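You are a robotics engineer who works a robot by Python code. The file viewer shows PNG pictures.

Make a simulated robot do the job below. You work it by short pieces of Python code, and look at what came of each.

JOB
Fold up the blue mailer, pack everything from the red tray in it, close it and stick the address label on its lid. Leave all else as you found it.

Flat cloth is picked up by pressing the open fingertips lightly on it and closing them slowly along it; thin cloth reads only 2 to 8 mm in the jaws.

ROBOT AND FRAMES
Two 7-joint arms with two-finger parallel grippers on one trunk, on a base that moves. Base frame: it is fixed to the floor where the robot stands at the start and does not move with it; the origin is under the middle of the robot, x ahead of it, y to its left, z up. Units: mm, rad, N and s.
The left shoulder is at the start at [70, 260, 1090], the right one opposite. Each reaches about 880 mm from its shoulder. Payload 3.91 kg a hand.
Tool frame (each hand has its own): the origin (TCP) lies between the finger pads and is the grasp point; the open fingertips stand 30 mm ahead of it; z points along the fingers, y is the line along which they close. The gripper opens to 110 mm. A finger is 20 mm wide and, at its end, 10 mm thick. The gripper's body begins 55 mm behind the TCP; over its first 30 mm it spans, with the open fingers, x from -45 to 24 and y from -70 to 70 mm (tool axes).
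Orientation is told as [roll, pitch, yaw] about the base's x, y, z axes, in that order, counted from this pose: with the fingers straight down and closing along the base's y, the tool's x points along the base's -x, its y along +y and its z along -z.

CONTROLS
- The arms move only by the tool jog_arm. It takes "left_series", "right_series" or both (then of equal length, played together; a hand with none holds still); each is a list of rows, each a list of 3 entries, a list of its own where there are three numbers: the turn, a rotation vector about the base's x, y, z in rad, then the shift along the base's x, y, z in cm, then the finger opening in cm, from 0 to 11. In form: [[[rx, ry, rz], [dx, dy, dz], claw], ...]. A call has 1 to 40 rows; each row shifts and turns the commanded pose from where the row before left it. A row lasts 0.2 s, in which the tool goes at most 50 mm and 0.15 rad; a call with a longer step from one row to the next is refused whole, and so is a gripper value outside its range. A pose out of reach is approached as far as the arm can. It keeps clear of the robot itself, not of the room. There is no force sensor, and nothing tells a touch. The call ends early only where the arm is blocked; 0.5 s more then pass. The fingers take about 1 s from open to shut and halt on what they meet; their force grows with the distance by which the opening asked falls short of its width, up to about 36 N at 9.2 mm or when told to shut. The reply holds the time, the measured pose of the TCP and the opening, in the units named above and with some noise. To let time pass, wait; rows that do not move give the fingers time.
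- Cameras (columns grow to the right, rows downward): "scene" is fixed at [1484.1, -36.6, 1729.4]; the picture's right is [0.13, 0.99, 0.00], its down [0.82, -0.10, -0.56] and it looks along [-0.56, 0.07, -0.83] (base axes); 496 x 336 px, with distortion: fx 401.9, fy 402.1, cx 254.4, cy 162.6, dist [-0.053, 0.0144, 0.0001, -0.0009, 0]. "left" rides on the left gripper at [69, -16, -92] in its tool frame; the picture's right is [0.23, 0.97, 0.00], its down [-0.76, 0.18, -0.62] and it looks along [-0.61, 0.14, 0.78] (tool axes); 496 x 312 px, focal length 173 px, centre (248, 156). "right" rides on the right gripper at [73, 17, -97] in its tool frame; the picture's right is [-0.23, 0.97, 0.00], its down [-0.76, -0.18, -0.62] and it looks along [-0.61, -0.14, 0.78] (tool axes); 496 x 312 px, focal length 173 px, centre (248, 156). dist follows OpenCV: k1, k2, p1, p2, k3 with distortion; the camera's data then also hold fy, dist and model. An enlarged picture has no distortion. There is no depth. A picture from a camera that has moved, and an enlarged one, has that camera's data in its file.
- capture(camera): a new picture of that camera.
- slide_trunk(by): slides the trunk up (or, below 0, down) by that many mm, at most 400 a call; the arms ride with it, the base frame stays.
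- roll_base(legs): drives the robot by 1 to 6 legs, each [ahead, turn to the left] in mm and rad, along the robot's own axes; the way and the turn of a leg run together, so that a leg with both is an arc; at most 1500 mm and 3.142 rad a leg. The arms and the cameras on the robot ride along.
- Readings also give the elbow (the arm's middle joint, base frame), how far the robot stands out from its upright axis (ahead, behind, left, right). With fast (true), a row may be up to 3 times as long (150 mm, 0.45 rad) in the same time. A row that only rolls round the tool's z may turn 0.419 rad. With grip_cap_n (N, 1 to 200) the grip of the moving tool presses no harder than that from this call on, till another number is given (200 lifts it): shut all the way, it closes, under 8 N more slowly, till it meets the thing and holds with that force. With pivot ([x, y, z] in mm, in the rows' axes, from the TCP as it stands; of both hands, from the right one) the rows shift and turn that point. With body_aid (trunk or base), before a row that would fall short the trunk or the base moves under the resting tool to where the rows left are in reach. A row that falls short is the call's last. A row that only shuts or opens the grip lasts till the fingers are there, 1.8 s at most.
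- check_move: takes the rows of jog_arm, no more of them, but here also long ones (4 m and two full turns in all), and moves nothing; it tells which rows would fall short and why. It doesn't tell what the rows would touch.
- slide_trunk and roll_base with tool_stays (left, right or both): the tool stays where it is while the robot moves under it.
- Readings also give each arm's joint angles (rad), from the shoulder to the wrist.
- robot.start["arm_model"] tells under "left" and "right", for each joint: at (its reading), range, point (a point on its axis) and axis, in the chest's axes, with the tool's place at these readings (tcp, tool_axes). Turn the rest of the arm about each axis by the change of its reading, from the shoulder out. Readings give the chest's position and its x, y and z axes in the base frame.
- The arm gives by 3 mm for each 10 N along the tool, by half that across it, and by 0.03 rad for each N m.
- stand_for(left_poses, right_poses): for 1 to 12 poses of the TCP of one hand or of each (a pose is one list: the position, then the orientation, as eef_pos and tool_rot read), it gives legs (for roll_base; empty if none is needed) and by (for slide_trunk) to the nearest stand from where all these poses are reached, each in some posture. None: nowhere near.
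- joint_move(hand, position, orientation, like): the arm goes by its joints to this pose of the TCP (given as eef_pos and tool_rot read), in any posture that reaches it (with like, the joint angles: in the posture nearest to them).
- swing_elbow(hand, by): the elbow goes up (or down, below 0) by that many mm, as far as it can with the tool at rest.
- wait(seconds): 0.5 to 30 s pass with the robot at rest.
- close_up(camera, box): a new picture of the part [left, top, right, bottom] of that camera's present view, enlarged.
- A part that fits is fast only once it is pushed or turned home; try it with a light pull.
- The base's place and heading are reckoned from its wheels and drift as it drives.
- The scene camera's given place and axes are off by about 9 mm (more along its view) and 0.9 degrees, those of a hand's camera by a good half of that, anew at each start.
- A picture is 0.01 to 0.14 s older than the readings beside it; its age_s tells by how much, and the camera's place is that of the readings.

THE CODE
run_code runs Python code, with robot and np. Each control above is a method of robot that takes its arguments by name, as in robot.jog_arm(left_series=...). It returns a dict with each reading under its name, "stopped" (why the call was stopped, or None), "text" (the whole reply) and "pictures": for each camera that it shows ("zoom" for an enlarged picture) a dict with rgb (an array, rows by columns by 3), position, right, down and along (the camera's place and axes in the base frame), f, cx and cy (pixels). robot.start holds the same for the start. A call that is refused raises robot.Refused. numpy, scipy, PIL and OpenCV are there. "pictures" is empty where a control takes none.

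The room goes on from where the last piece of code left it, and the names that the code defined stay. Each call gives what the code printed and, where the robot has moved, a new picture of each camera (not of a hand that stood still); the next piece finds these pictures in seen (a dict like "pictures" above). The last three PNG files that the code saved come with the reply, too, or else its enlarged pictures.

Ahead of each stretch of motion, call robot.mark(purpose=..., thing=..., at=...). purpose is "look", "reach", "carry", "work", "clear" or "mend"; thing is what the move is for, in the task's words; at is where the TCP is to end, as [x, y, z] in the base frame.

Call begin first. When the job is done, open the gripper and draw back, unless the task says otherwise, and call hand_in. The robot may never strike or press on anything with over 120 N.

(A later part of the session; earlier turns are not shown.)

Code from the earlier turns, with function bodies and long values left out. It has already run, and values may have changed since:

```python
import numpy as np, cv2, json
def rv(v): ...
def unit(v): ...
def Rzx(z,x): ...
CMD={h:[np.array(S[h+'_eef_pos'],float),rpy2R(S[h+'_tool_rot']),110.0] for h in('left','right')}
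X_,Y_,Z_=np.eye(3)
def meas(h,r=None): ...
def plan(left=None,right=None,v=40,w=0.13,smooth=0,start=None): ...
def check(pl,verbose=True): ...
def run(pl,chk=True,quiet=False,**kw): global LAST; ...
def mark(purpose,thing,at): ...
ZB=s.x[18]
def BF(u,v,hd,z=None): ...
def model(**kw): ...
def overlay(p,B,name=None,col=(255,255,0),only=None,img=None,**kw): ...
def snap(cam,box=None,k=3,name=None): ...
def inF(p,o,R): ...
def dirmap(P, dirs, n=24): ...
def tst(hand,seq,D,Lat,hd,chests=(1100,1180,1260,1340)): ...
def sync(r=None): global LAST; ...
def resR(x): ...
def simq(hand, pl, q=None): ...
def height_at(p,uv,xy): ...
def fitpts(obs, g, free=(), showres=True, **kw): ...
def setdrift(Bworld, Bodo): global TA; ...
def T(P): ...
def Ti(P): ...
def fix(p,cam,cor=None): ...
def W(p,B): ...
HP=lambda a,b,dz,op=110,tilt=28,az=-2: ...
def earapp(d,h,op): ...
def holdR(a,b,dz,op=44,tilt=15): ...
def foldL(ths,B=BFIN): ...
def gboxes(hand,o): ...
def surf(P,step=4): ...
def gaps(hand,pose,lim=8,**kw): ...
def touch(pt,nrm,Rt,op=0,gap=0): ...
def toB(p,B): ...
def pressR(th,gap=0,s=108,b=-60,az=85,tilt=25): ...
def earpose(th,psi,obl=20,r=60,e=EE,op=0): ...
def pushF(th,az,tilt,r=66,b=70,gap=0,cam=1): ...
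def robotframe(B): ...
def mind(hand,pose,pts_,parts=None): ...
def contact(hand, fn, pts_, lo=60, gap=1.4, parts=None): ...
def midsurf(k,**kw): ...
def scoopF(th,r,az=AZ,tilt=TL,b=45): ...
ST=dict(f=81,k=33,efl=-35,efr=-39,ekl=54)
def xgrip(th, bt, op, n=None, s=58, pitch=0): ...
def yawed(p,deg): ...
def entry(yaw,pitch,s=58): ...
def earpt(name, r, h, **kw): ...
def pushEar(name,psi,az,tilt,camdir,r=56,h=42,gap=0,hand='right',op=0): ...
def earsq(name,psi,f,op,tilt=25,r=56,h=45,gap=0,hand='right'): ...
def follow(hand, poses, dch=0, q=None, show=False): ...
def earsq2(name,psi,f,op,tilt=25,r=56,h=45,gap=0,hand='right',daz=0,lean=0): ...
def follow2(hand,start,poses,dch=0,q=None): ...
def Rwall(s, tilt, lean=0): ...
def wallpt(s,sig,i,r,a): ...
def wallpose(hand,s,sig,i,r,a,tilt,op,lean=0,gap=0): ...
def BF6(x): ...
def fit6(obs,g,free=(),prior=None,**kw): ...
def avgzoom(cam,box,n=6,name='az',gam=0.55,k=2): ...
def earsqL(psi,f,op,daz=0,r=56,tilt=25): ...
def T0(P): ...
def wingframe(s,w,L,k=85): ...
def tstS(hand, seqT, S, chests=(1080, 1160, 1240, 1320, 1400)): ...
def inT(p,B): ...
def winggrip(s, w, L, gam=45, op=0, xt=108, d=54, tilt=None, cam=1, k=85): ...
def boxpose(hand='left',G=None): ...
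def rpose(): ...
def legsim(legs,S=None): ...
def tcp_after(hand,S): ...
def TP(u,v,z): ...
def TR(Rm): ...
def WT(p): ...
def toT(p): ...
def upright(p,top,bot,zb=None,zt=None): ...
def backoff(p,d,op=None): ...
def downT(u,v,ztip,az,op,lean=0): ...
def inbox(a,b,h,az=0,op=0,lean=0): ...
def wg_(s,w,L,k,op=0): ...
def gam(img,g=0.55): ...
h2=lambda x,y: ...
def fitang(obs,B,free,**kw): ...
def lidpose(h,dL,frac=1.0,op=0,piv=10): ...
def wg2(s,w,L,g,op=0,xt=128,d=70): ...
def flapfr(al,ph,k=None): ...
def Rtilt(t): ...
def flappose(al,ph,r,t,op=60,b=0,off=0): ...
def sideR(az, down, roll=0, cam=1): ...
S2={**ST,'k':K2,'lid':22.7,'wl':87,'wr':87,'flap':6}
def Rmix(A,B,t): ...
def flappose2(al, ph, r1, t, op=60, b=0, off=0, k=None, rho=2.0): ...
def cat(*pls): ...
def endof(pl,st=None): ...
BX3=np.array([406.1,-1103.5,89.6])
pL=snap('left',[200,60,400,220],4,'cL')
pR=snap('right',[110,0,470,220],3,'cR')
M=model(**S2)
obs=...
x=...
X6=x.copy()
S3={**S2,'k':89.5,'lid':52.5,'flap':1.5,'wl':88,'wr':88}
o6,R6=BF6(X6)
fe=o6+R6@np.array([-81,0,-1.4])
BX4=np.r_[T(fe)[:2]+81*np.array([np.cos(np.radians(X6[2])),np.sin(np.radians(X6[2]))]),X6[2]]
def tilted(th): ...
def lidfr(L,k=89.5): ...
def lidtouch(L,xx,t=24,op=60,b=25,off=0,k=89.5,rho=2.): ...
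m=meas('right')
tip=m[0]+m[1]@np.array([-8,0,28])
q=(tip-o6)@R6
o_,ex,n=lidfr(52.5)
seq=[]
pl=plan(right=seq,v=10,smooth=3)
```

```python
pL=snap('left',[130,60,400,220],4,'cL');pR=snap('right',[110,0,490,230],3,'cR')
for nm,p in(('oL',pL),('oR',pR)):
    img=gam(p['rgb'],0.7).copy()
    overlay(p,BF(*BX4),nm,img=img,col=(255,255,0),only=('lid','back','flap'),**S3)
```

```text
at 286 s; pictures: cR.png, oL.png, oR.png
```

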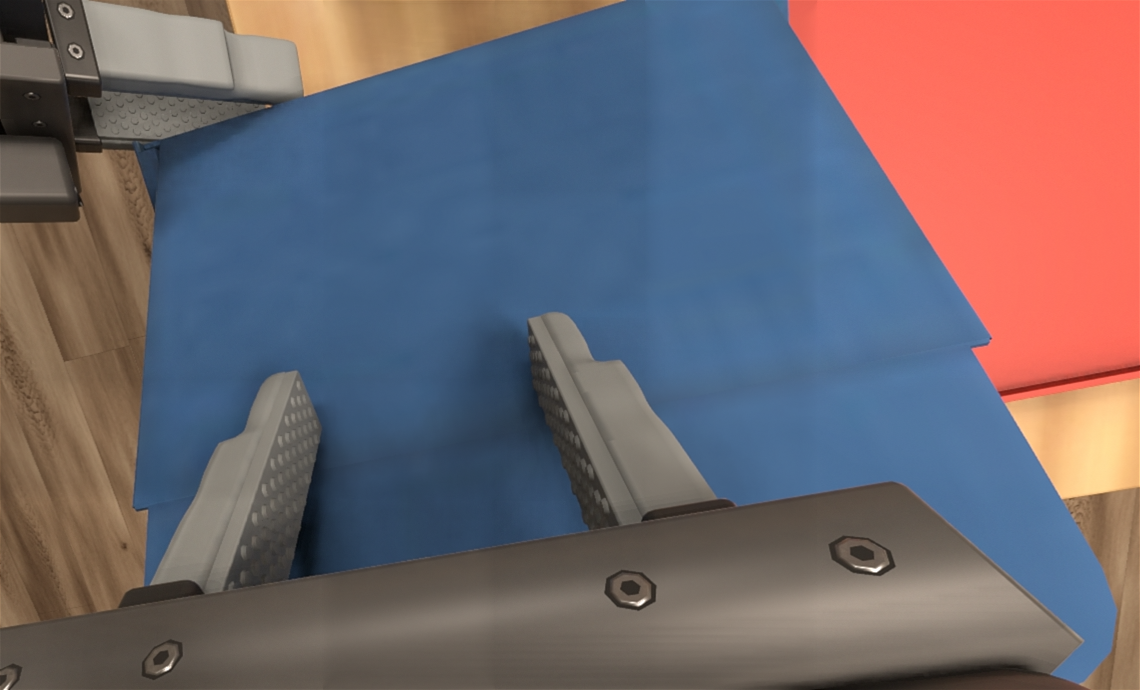

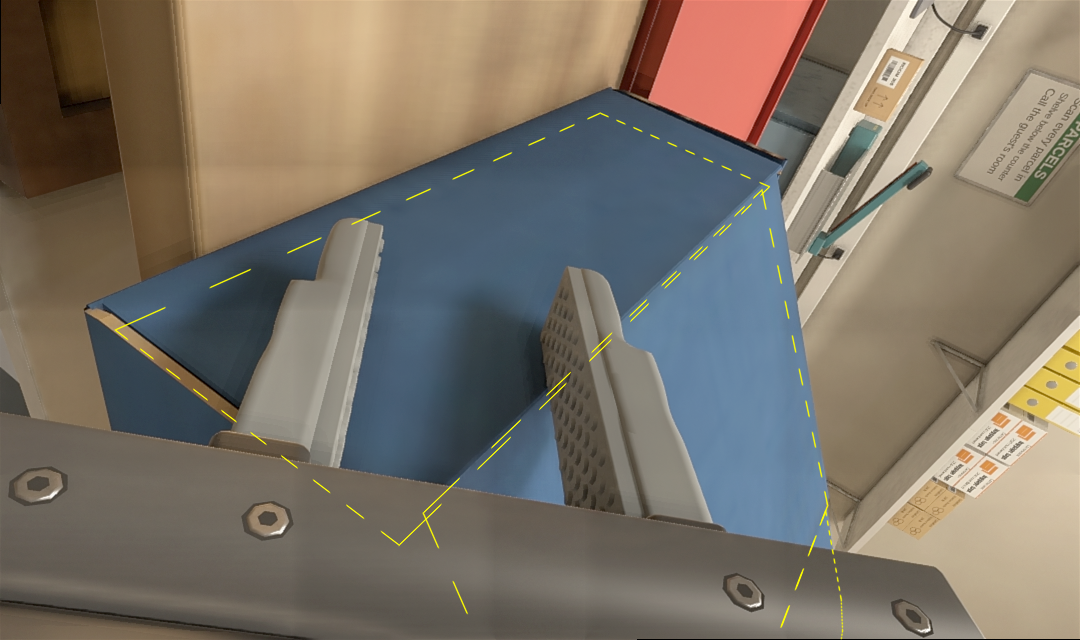

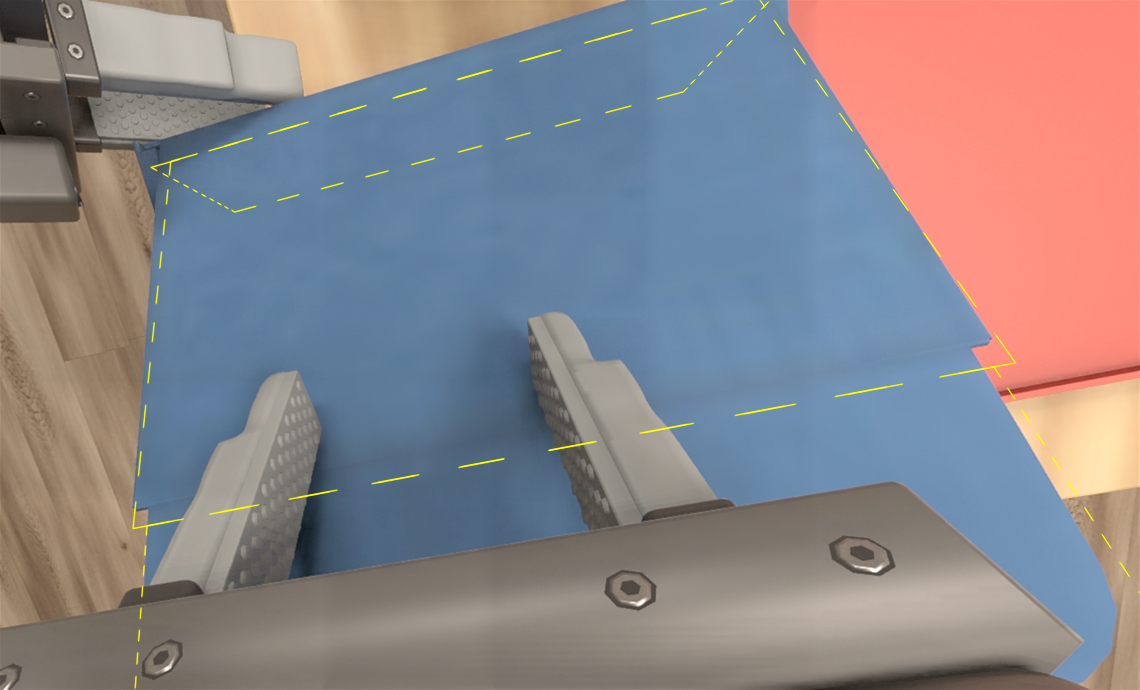

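```python
obs=[(pL,('back',0),(612,93)),(pL,('back',3),(778,163)),(pL,('back',1),(107,314)),(pR,('back',2),(141,150)),(pR,('lid',2),(135,508)),(pR,('lid',3),(991,342)),(pR,('flap',7),(1116,602))]
x=fit6(obs,np.r_[BX4,0,0,0],free=('lid','flap','k'),prior=lambda x:[x[3]*3,x[4]*3,x[5]*3],**S3)
x=fitpts(obs,BX4,free=('lid','flap','k'),**S3)
a=fix(avgzoom('left',[270,70,350,120],name='a1',gam=0.6),'left');b=fix(avgzoom('right',[130,25,210,75],name='a2',gam=0.6),'right')
```

```text
fit (u,v,hd,dz,pitch(front up),roll(left up)) [ 4.0740e+02 -1.0958e+03  8.9800e+01  5.0000e-01 -7.0000e-01 -7.0000e-01
  5.5000e+01  2.0000e-01  8.8600e+01] ('lid', 'flap', 'k') res [ -3.   7.   5.  11.   0.  -5.   0.   1.  -3.   7.   3.   7.  -1. -15.
   1.  -2.  -2.]
fit [ 4.0690e+02 -1.0962e+03  8.9500e+01  5.4000e+01  9.0000e-01  8.9700e+01] {'lid': np.float64(54.0), 'flap': np.float64(0.9), 'k': np.float64(89.7)} res [ -9.   7.  -3.  11.  -0.  -6.   3.   1.  -2.   6.   4.   7.  -2. -18.]
at 286 s; pictures: a1.png, a2.png
```

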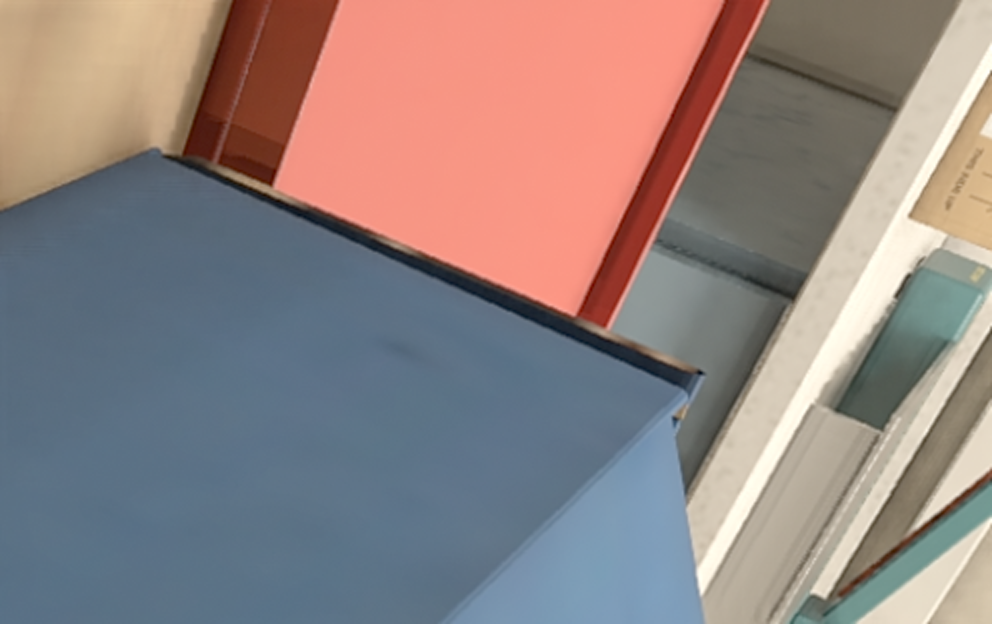

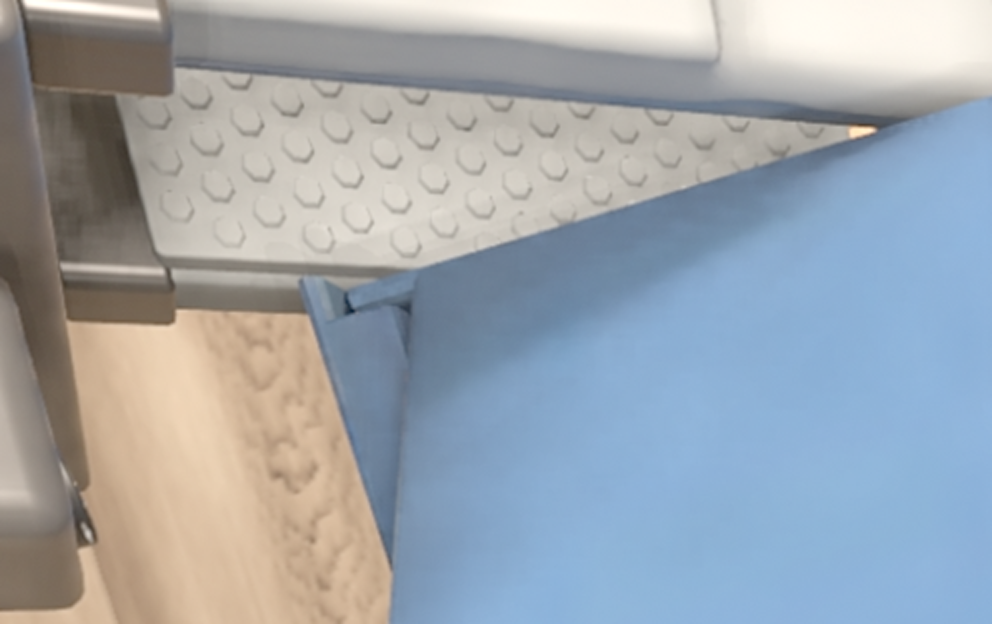

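```python
BX5=np.array([407.0,-1095.7,89.6]);K5=90.6
S5={**S3,'k':K5,'lid':53.3,'flap':0.5,'f':83.6}
def flapfr2(L,ph,k=K5):
    P=model(**{**S5,'k':k,'lid':L,'flap':ph})['flap'];o=(P[0]+P[1])/2;e=unit(P[2]-P[1]);n=np.array([e[2],0,-e[0]]);return o+1.4*n,e,n
Fw=model(**S5)['front'][2];print('front top inner',Fw)
for k in(90.6,88,85):
  for ph in(98,100,102,104,106):
    Ls=np.arange(50,75,0.1)+(90.6-k);tp=np.array([(lambda o,e,n:o+77*e+1.4*n)(*flapfr2(L,ph,k)) for L in Ls]);i=np.argmin(np.abs(tp[:,2]-Fw[2]))
    print(k,ph,'L',Ls[i].round(1),'margin',(tp[i,0]-Fw[0]).round(1),end=' | ')
  print()
def wingclear(ph,r,th=11.4):
    o,e,n=flapfr2(60,ph);P=model(**{**S5,'lid':60,'wl':90})['wl'];a_,b_=P[8],P[7];u=unit((b_-a_)*[1,0,1]);nn=np.array([u[2],0,-u[0]]);nn*=np.sign(nn@n)
    return min(((o+e*rr-n*th)-a_)@nn for rr in(r-10,r+10))
for r_ in(46,50,54,58,62,66): print(r_,[round(wingclear(ph,r_),1) for ph in(98,100,102,104,106)])
```

```text
front top inner [-88.97211522 123.          82.23256171]
90.6 98 L 62.5 margin 0.6 | 90.6 100 L 62.2 margin 3.1 | 90.6 102 L 62.0 margin 5.7 | 90.6 104 L 61.7 margin 8.3 | 90.6 106 L 61.5 margin 10.9 | 
88 98 L 65.1 margin 4.4 | 88 100 L 64.8 margin 6.9 | 88 102 L 64.5 margin 9.5 | 88 104 L 64.3 margin 12.1 | 88 106 L 64.1 margin 14.7 | 
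85 98 L 68.0 margin 8.8 | 85 100 L 67.7 margin 11.3 | 85 102 L 67.5 margin 13.9 | 85 104 L 67.2 margin 16.5 | 85 106 L 67.0 margin 19.1 | 
46 [np.float64(2.3), np.float64(0.9), np.float64(-0.4), np.float64(-1.6), np.float64(-2.9)]
50 [np.float64(3.1), np.float64(1.6), np.float64(0.2), np.float64(-1.2), np.float64(-2.7)]
54 [np.float64(3.9), np.float64(2.3), np.float64(0.7), np.float64(-0.9), np.float64(-2.4)]
58 [np.float64(4.7), np.float64(3.0), np.float64(1.3), np.float64(-0.5), np.float64(-2.2)]
62 [np.float64(5.5), np.float64(3.6), np.float64(1.8), np.float64(-0.1), np.float64(-1.9)]
66 [np.float64(6.3), np.float64(4.3), np.float64(2.3), np.float64(0.3), np.float64(-1.6)]
at 286 s; pictures: none, as the robot has not moved
```

```python
def flappinch(L,ph,r=52,bt=95,op=0,lag=0,dn=0,k=K5):
    o,e,n=flapfr2(L,ph,k);c=o+e*r+n*dn;e2=rv(-Y_*np.radians(lag))@e
    Rt=Rzx(-Y_,-e2);return [np.array([c[0],bt+30.,c[2]]),Rt,op]
eL=toB(CMD['left'],BX5);pre=flappinch(53.3,0.5,bt=130,op=34);print(eL[0].round(0),pre[0].round(0),pre[1].round(2))
pathL=[[np.array([102,150,98.]),eL[1],38],[np.array([60,188,125.]),Rmix(eL[1],pre[1],0.3),36],[np.array([-50,185,188.]),Rmix(eL[1],pre[1],0.85),34],pre]
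pA=plan(left=[W(p,BX5) for p in pathL],smooth=20)
for p in pA['left']: q=toB(p,BX5);print(q[0].round(0),gaps('left',q,12,**S5))
fold=[flappinch(53.3,0.5,op=34)]+[flappinch(53.3,ph) for ph in np.linspace(0.5,101,9)]+[flappinch(65,101,lag=6),flappinch(65,98,bt=135,op=6)]
pB=plan(left=[W(p,BX5) for p in fold],start=endof(pA),w=0.15)
print(check(cat(pA,pB)));print(follow2('left',CMD['left'],[W(p,BX5) for p in pathL+fold]))
print(gaps('left',fold[-2],8,**{**S5,'lid':65,'flap':101}))
```

```text
[92. 93. 72.] [-91. 160. 207.] [[ 0.81  0.58 -0.  ]
 [ 0.   -0.   -1.  ]
 [-0.58  0.81 -0.  ]]
[ 95. 111.  80.] tip+/back 4, fin+/back 12, tip-/back 5, fin-/back 7, tip+/lid 3, tip-/ekl 6, fin-/ekl 6, tip-/sl 3, fin-/sl 3, tip-/il 8, fin-/il 8
[ 99. 145.  96.] tip-/sl 9
[ 84. 166. 109.] 
[ 64. 182. 122.] 
[ 39. 187. 137.] 
[ 11. 187. 153.] 
[-17. 186. 169.] 
[-45. 184. 185.] 
[-76. 169. 200.] 
[-91. 160. 207.] 
check(29 rows): every row is in reach
True
(np.float64(0.0), np.float64(0.53), np.int64(3), array([ 1.1 ,  0.89, -1.61,  1.67,  0.03,  0.8 , -1.76]), array([  711., -1198.,  1120.]))
tip+/front 7, fin+/front 7, tip+/flap 0, tip-/flap -2, tip+/efl 8, fin+/efl 8, tip-/efl 6, fin-/efl 5, tip+/sl 7, fin+/sl 6, tip-/sl 6, fin-/sl 4, tip+/il 5, fin+/il 5, tip-/il 4, fin-/il 4, tip-/wl 4, fin-/wl 5
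at 286 s; pictures: scene
```

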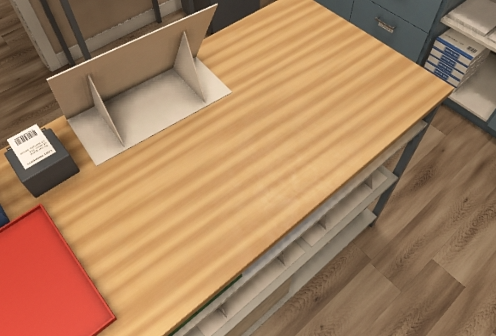

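```python
pathL[0]=[np.array([106,158,100.]),eL[1],38]
pA=plan(left=[W(p,BX5) for p in pathL],smooth=18)
mark('reach','flap of the blue mailer',pA['left'][-1][0]);r=run(pA)
pL=snap('left',[100,0,420,220],3,'cL');pR=snap('right',[0,0,490,230],2,'cR')
for nm,p in(('oL',pL),('oR',pR)):
    img=gam(p['rgb'],0.7).copy()
    overlay(p,BF(*BX5),nm,img=img,col=(255,255,0),only=('lid','back','flap','wl','sl','front'),**S5)
```

```text
left [ 923.1 -815.  1106.8] err [-3.5  2.1 -2.9] rot err [-0.001  0.004 -0.001] open 34.3 q [ 1.14  0.98 -1.33  1.87 -0.18  0.69  0.28] elb [  702. -1217.  1141.]
  right [1011.7 -699.5 1102.5] err [-2.2  0.8 -1.3] rot err [ 0.    -0.002  0.001] open 60.0 q [ 2.2  -0.1  -2.07  1.68 -1.03  0.15  0.2 ] elb [1281. -734. 1442.]
  t 288.8 chest [1324.4, -1157.2, 1236.1] stopped None
at 289 s; pictures: scene, left, cR.png, oL.png, oR.png
```

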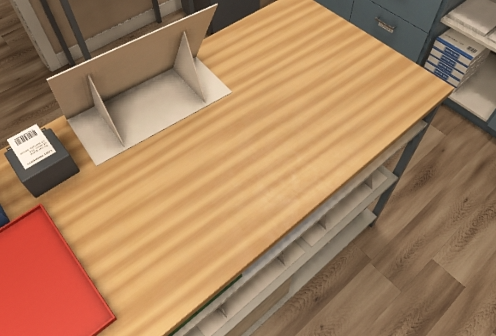

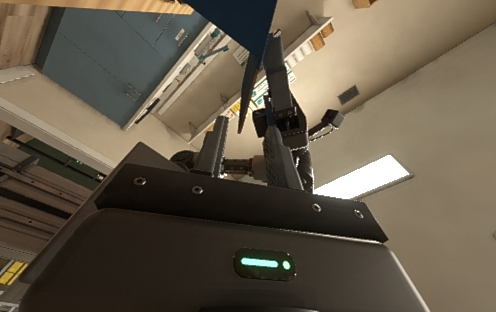

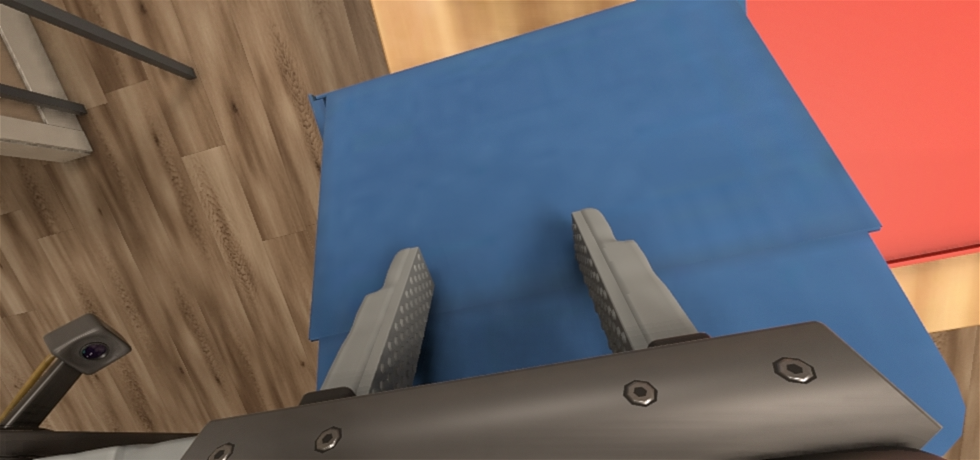

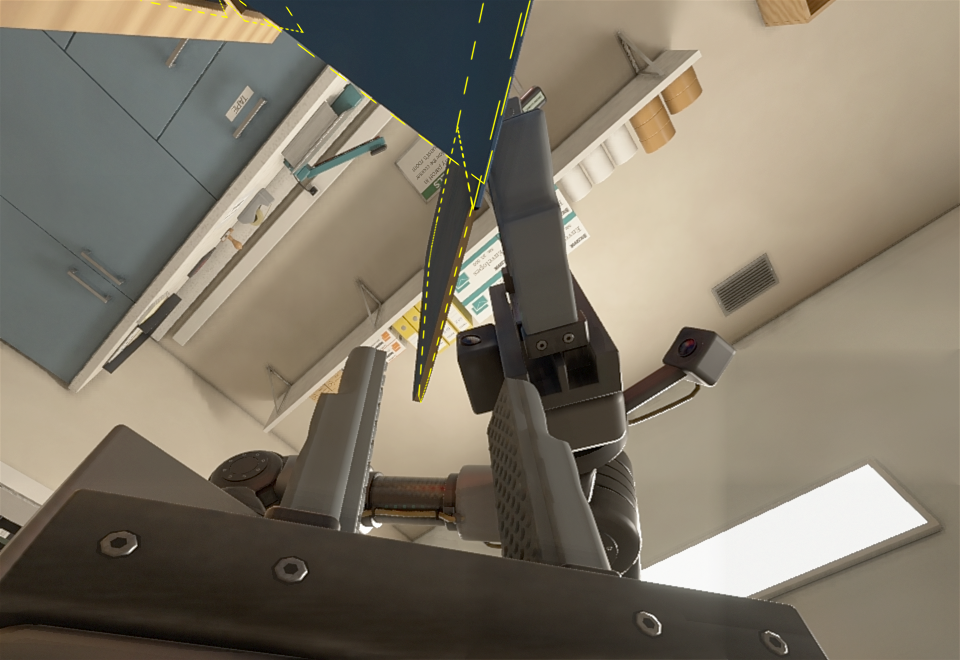

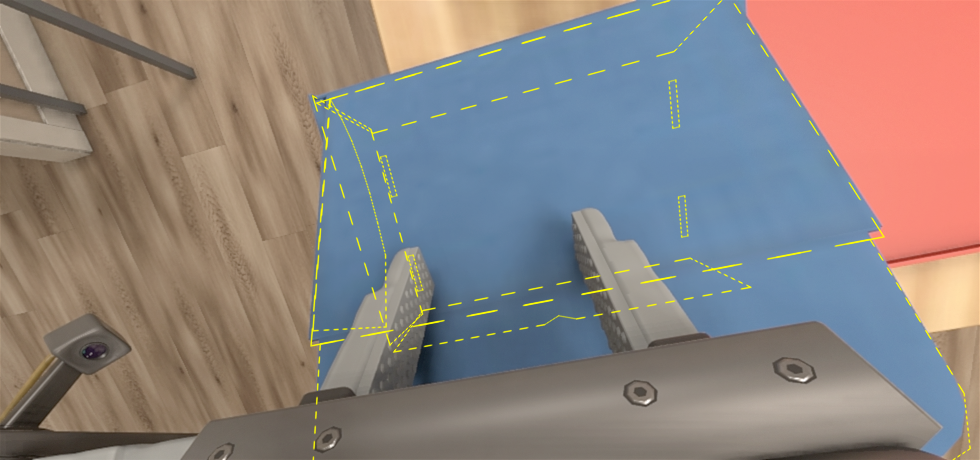

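```python
CMD['left'][0]=CMD['left'][0]+[-3.5,2.8,-2.0];CMD['right'][0]=CMD['right'][0]+[-1.9,0.8,-1.0]
g=flappinch(53.4,2.5,op=22)
p1=plan(left=[W(g,BX5)],v=20)
mark('reach','flap of the blue mailer',p1['left'][-1][0]);r=run(p1,quiet=True)
r=run({'left':[[CMD['left'][0],CMD['left'][1],0]]},chk=False)
fold=[flappinch(53.4,ph) for ph in np.linspace(2.5,88,10)[1:]]
p2=plan(left=[W(p,BX5) for p in fold],w=0.13);print(len(p2['left']))
mark('work','flap of the blue mailer',p2['left'][-1][0]);r=run(p2)
```

```text
left [ 957.9 -800.  1107.4] err [ 1.2 -0.9 -0.5] rot err [ 0.002 -0.001 -0.006] open 1.7 q [ 1.14  0.91 -1.33  1.9  -0.18  0.59  0.24] elb [  705. -1195.  1134.]
  right [1011.9 -699.6 1102.5] err [-0.1 -0.1 -0.3] rot err [ 0.001 -0.003 -0.001] open 60.0 q [ 2.2  -0.1  -2.07  1.68 -1.03  0.15  0.2 ] elb [1281. -734. 1442.]
  t 290.5 chest [1324.6, -1157.3, 1236.1] stopped None
13
  left [ 950.9 -790.3 1038.9] err [ 0.4 -0.7  0.6] rot err [-0.011  0.004 -0.006] open 1.7 q [ 1.14  0.86 -1.54  1.76 -0.04  0.67 -1.33] elb [  712. -1180.  1126.]
  right [1011.5 -699.4 1104.1] err [-0.5  0.1  1.3] rot err [ 0.002  0.001 -0.002] open 60.0 q [ 2.19 -0.1  -2.08  1.68 -1.03  0.14  0.2 ] elb [1279. -733. 1445.]
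  t 293.5 chest [1324.9, -1158.0, 1238.4] stopped None
at 293 s; pictures: scene, left
```

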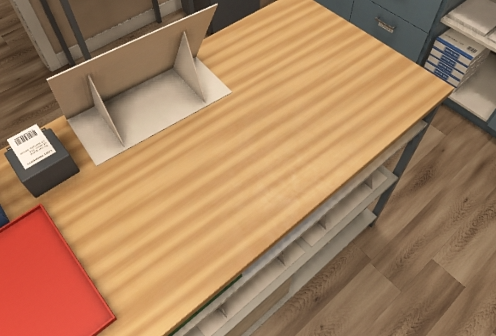

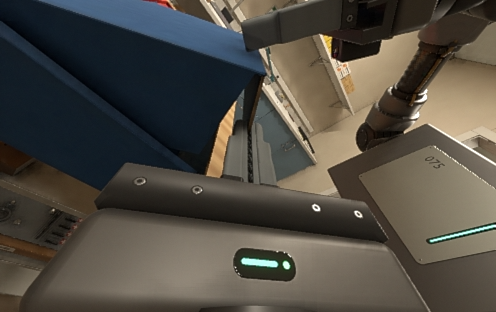

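```python
pL=snap('left',[120,20,320,200],5,'cL');pR=snap('right',[0,0,490,230],2,'cR')
for nm,p in(('oL',pL),('oR',pR)):
    img=gam(p['rgb'],0.55).copy()
    overlay(p,BF(*BX5),nm,img=img,col=(255,255,0),only=('lid','back','flap','wl','sl','front'),**{**S5,'lid':53.4,'flap':88})
```

```text
at 293 s; pictures: cR.png, oL.png, oR.png
```

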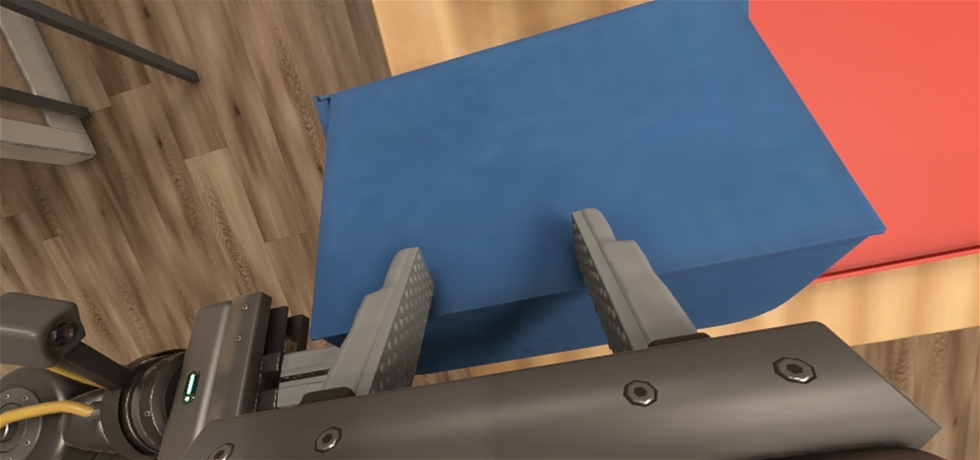

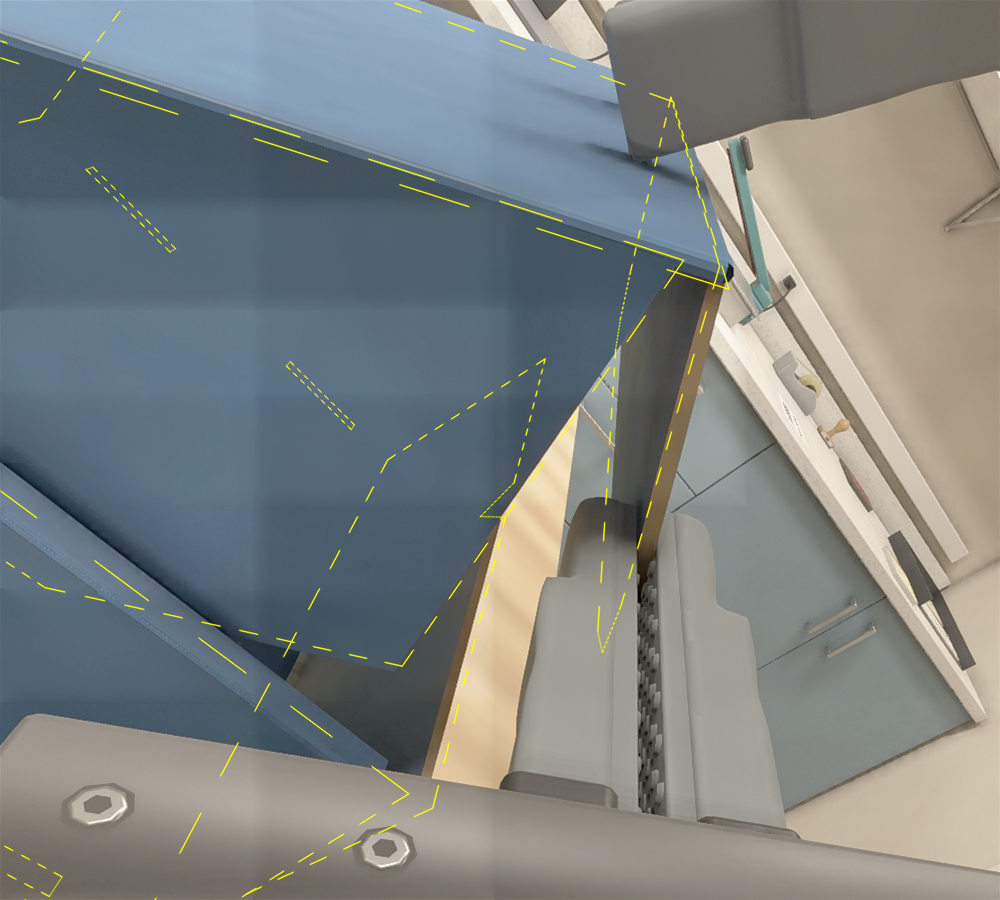

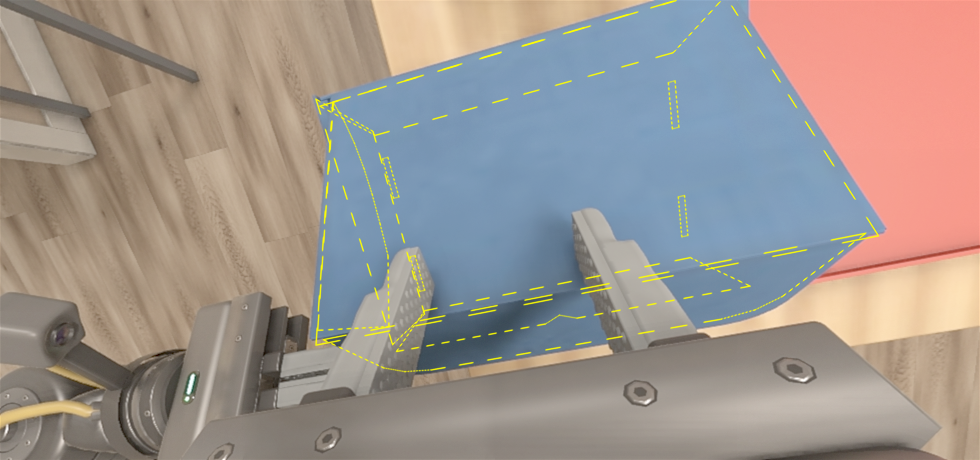

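```python
a=fix(avgzoom('left',[180,100,280,180],name='a1',gam=0.6),'left');b=fix(avgzoom('left',[215,60,295,125],name='a2',gam=0.6),'left');print(a['rgb'].shape,b['rgb'].shape)
m=toB(meas('right'),BX5);tip=m[0]+m[1]@np.array([-8,0,28]);o_,ex,n=lidfr(53.4,K5);print('tip on lid x,off',(tip-o_)@ex,(tip-o_)@n-2,tip[1])
m=toB(meas('left'),BX5);print(m[0],m[1].round(3))
```

```text
(312, 496, 3) (312, 496, 3)
tip on lid x,off 145.46670799804295 1.9096095560563566 24.65727252016144
[-81.75291242 125.02259146 136.01859121] [[ 0.622 -0.783 -0.006]
 [-0.011 -0.001 -1.   ]
 [ 0.783  0.622 -0.009]]
at 293 s; pictures: a1.png, a2.png
```

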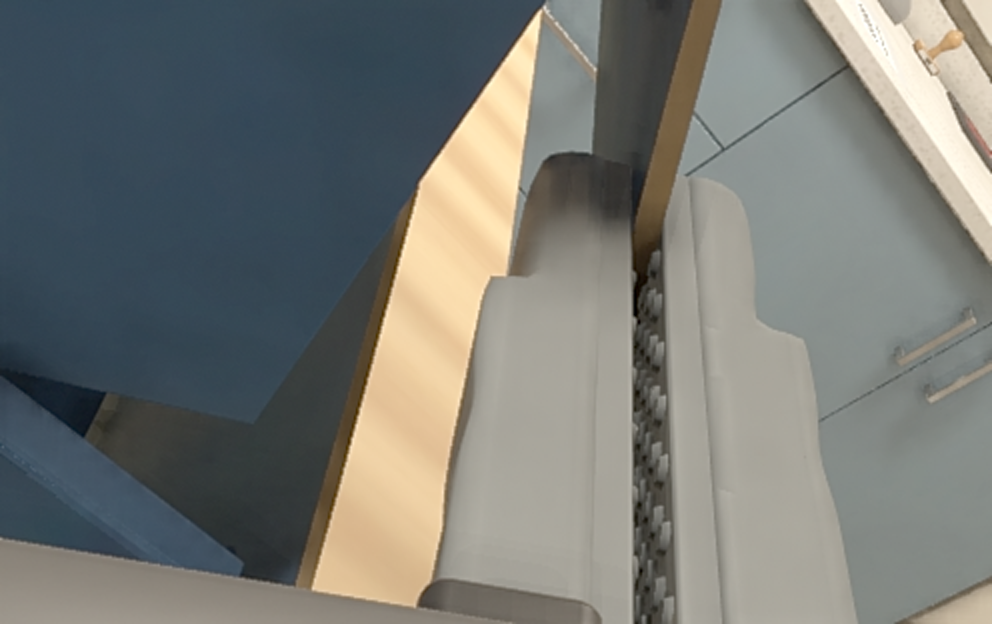

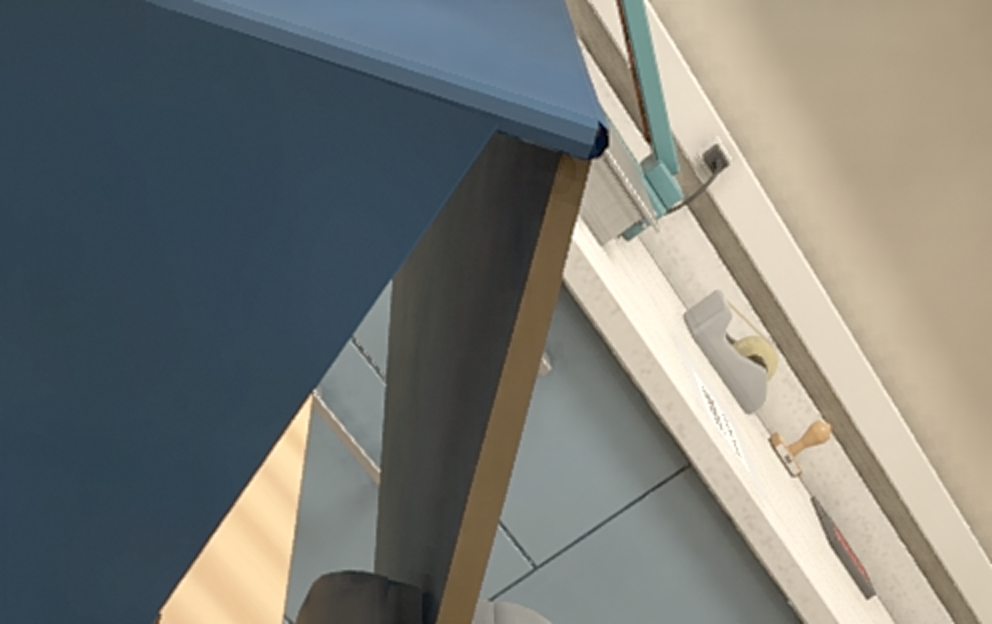

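```python
def rayB(p,uv,B):
    o,R=BF(*B);d=p['along']+(uv[0]-p['cx'])/p['f']*p['right']+(uv[1]-p['cy'])/p['f']*p['down'];return (p['position']-o)@R,unit(d@R)
def onax(p,uv,B,ax,val):
    c,d=rayB(p,uv,B);return c+d*(val-c[ax])/d[ax]
print('cam',rayB(a,(0,0),BX5)[0].round(1))
for nm,uv in(('in lo',(297,585)),('in hi',(400,212)),('out lo',(311,590)),('out hi',(417,190))): print(nm,onax(a,h2(*uv),BX5,2,82.2).round(1))
print('inner wall end',onax(a,h2(243,566),BX5,1,119).round(1),onax(a,h2(243,566),BX5,2,83.5).round(1))
print('wing corner',onax(a,h2(253,422),BX5,1,117).round(1),model(**{**S5,'lid':53.4})['wl'][7].round(1))
print('wing root',onax(b,h2(497,129),BX5,1,115.9).round(1),model(**{**S5,'lid':53.4})['wl'][8].round(1))
print('crease',onax(b,h2(597,142),BX5,1,114.5).round(1),flapfr2(53.4,88)[0].round(1))
q1=onax(b,h2(574,160),BX5,1,110);q2=onax(a,h2(650,230),BX5,1,110);print('flap edge',q1.round(1),q2.round(1),np.degrees(np.arctan2((q2-q1)[2],-(q2-q1)[0])).round(1),'model',np.degrees(np.arctan2(flapfr2(53.4,88)[1][2],-flapfr2(53.4,88)[1][0])))
o,e,n=flapfr2(53.4,88)
for uv in((392,285),(375,570)): print('far/tip edge inner',onax(b,h2(*uv),BX5,2,(o+77*e-1.4*n)[2]).round(1),(o+77*e-1.4*n).round(1))
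```

```text
cam [-18.5 232.7 184.7]
in lo [-85.1 117.6  82.2]
in hi [-85.3  27.1  82.2]
out lo [-87.2 116.8  82.2]
out hi [-87.6  16.1  82.2]
inner wall end [-78.2 119.   80.8] [-76.7 122.   83.5]
wing corner [-65.1 117.   96.3] [-65.7 115.7  97.1]
wing root [-43.2 115.9 171.5] [-43.7 113.1 172.5]
crease [-48.2 114.5 176.1] [-48.9   0.  176.3]
flap edge [-49.3 110.  173.9] [-75.8 110.  142.6] -49.8 model -52.000000000000014
far/tip edge inner [-98.3 -96.6 114.8] [-95.2   0.  114.8]
far/tip edge inner [-97.6  24.6 114.8] [-95.2   0.  114.8]
at 293 s; pictures: none, as the robot has not moved
```

```python
for L in(58,60,62,64,65,66,67):
    p=flappinch(L,104.3);o,e,n=flapfr2(L,102.5);cs=[p[0]+p[1]@np.array([sx*10,sy*11,0]) for sx in(1,-1) for sy in(1,-1)]
    print(L,'tip outer',(o+77*e+1.4*n).round(1)[[0,2]],'finger low',min(c[2] for c in cs).round(1))
seqL=[flappinch(54.5,96),flappinch(57,102),flappinch(59.5,104.3)]
seqR=[lidtouch(L,145.5,off=2.5,b=24.6,k=K5) for L in(54.5,57,59.5)]
pl=plan(left=[W(p,BX5) for p in seqL],right=[W(p,BX5) for p in seqR],v=8,w=0.09);print(len(pl['left']))
mark('work','flap of the blue mailer',pl['left'][-1][0]);r=run(pl)
a=fix(avgzoom('left',[170,50,330,185],name='a1',gam=0.6),'left');b=fix(avgzoom('left',[200,100,290,160],name='a2',gam=0.55),'left')
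```

```text
58 tip outer [-82.3  93.3] finger low 103.2
60 tip outer [-82.6  87.6] finger low 98.2
62 tip outer [-82.6  81.9] finger low 93.1
64 tip outer [-82.5  76.3] finger low 88.1
65 tip outer [-82.4  73.4] finger low 85.5
66 tip outer [-82.2  70.6] finger low 83.0
67 tip outer [-82.   67.8] finger low 80.4
6
  left [ 945.7 -781.1 1014.2] err [ 0.   1.1 -0.7] rot err [-0.015 -0.001 -0.006] open 1.7 q [ 1.14  0.82 -1.63  1.69  0.04  0.71 -1.73] elb [  716. -1168.  1124.]
  right [1016.8 -704.4 1090.9] err [ 0.6  2.1 -1.1] rot err [-0.001  0.    -0.001] open 60.0 q [ 2.17 -0.1  -2.08  1.71 -1.03  0.11  0.23] elb [1278. -730. 1438.]
  t 295.7 chest [1324.6, -1157.3, 1241.6] stopped None
at 296 s; pictures: scene, right, left, a1.png, a2.png
```

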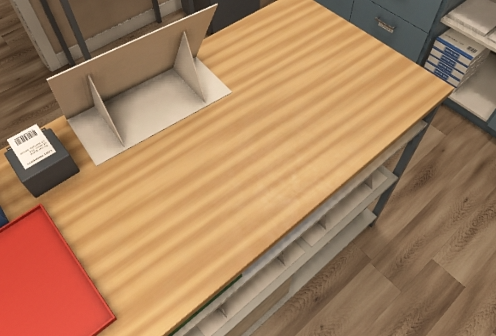

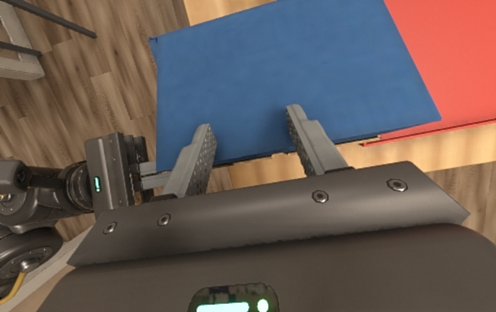

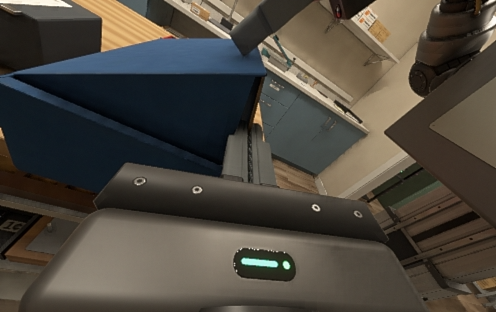

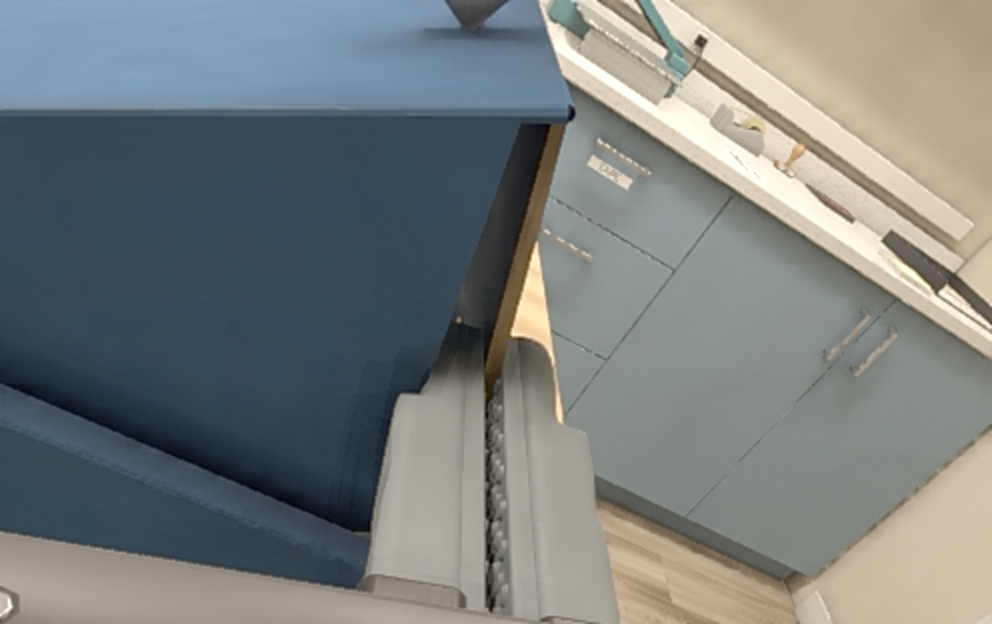

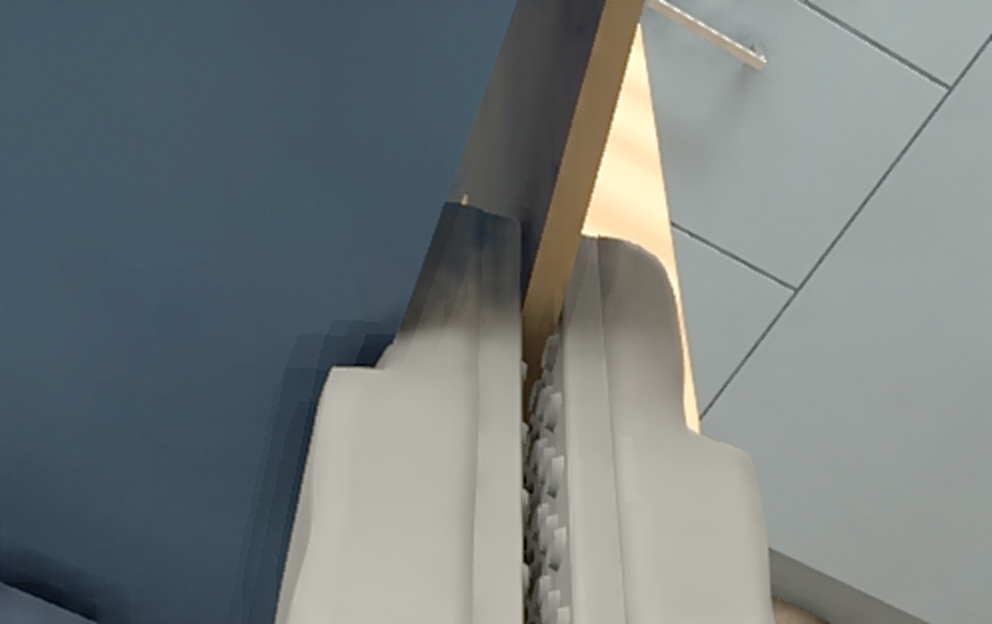

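```python
cr=onax(a,h2(570,112),BX5,1,114.5);q1=onax(a,h2(557,128),BX5,1,110);q2=onax(b,h2(551,280),BX5,1,110)
print('crease',cr.round(1),flapfr2(59.5,102)[0].round(1));print(q1.round(1),q2.round(1),'dir',np.degrees(np.arctan2((q2-q1)[2],-(q2-q1)[0])).round(1),np.degrees(np.arctan2((q2-cr)[2],-(q2-cr)[0])).round(1))
e_=unit((q2-cr)*[1,0,1]);tipm=cr+77*e_;print('tip mid',tipm.round(1));print('tip seen',onax(b,h2(465,198),BX5,2,tipm[2]-0.4).round(1))
c=fix(avgzoom('right',[220,110,420,175],name='a3',gam=0.7),'right')
print(toB(meas('left'),BX5))
```

```text
crease [-58.3 114.5 163.5] [-58.1   0.  162.1]
[-58.8 110.  160.1] [-70.4 110.  123.4] dir -72.4 -73.1
tip mid [-80.6 114.5  89.8]
tip seen [-79.7  28.2  89.4]
[array([-71.20542539, 124.36645313, 111.31859121]), array([[ 0.28179654, -0.95945547, -0.00599186],
       [-0.00839522,  0.00377908, -0.99995762],
       [ 0.95943746,  0.2818349 , -0.0069899 ]]), 1.7]
at 296 s; pictures: a3.png
```

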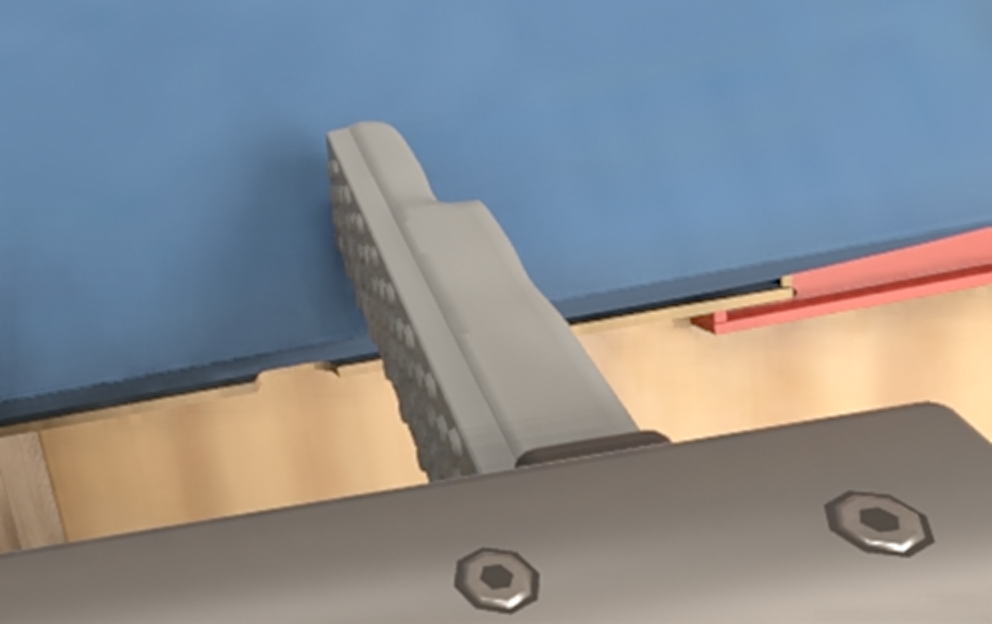

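```python
for uv in((20,424),(240,379),(600,322),(770,291)): print(onax(c,h2(*uv),BX5,2,82.2).round(1))
print('lid edge',[onax(c,h2(*uv),BX5,2,163.5).round(1) for uv in((20,416),(600,313),(900,249))])
print(rayB(c,(0,0),BX5)[0].round(0))
```

```text
[-84.9  76.4  82.2]
[-83.9  14.9  82.2]
[-86.7 -76.4  82.2]
[ -86.9 -116.5   82.2]
lid edge [array([-60.6,  51.9, 163.5]), array([-61.7, -44.5, 163.5]), array([-60.5, -88.3, 163.5])]
[-23.  11. 304.]
at 296 s; pictures: none, as the robot has not moved
```

```python
seqL=[flappinch(62,104.5),flappinch(64.6,104.3)]
seqR=[lidtouch(62,145.5,off=2.2,b=24.6,k=K5),lidtouch(64.6,145.5,off=1.5,b=24.6,k=K5)]
pl=plan(left=[W(p,BX5) for p in seqL],right=[W(p,BX5) for p in seqR],v=6,w=0.09);print(len(pl['left']))
mark('work','flap of the blue mailer',pl['left'][-1][0]);r=run(pl)
a=fix(avgzoom('left',[170,50,330,185],name='a1',gam=0.6),'left');c=fix(avgzoom('right',[130,100,430,185],name='a3',gam=0.7),'right')
```

```text
4
  left [ 947.6 -784.4 1001.8] err [ 0.8 -0.5  0.5] rot err [-0.012  0.001 -0.003] open 1.7 q [ 1.13  0.82 -1.65  1.68  0.06  0.71 -1.84] elb [  718. -1168.  1118.]
  right [1018.6 -711.2 1079.4] err [-1.4  1.1 -0.4] rot err [ 0.001  0.002 -0.004] open 60.0 q [ 2.16 -0.11 -2.08  1.74 -1.03  0.08  0.26] elb [1274. -728. 1434.]
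  t 297.4 chest [1324.3, -1157.5, 1241.6] stopped None
at 297 s; pictures: scene, right, left, a1.png, a3.png
```

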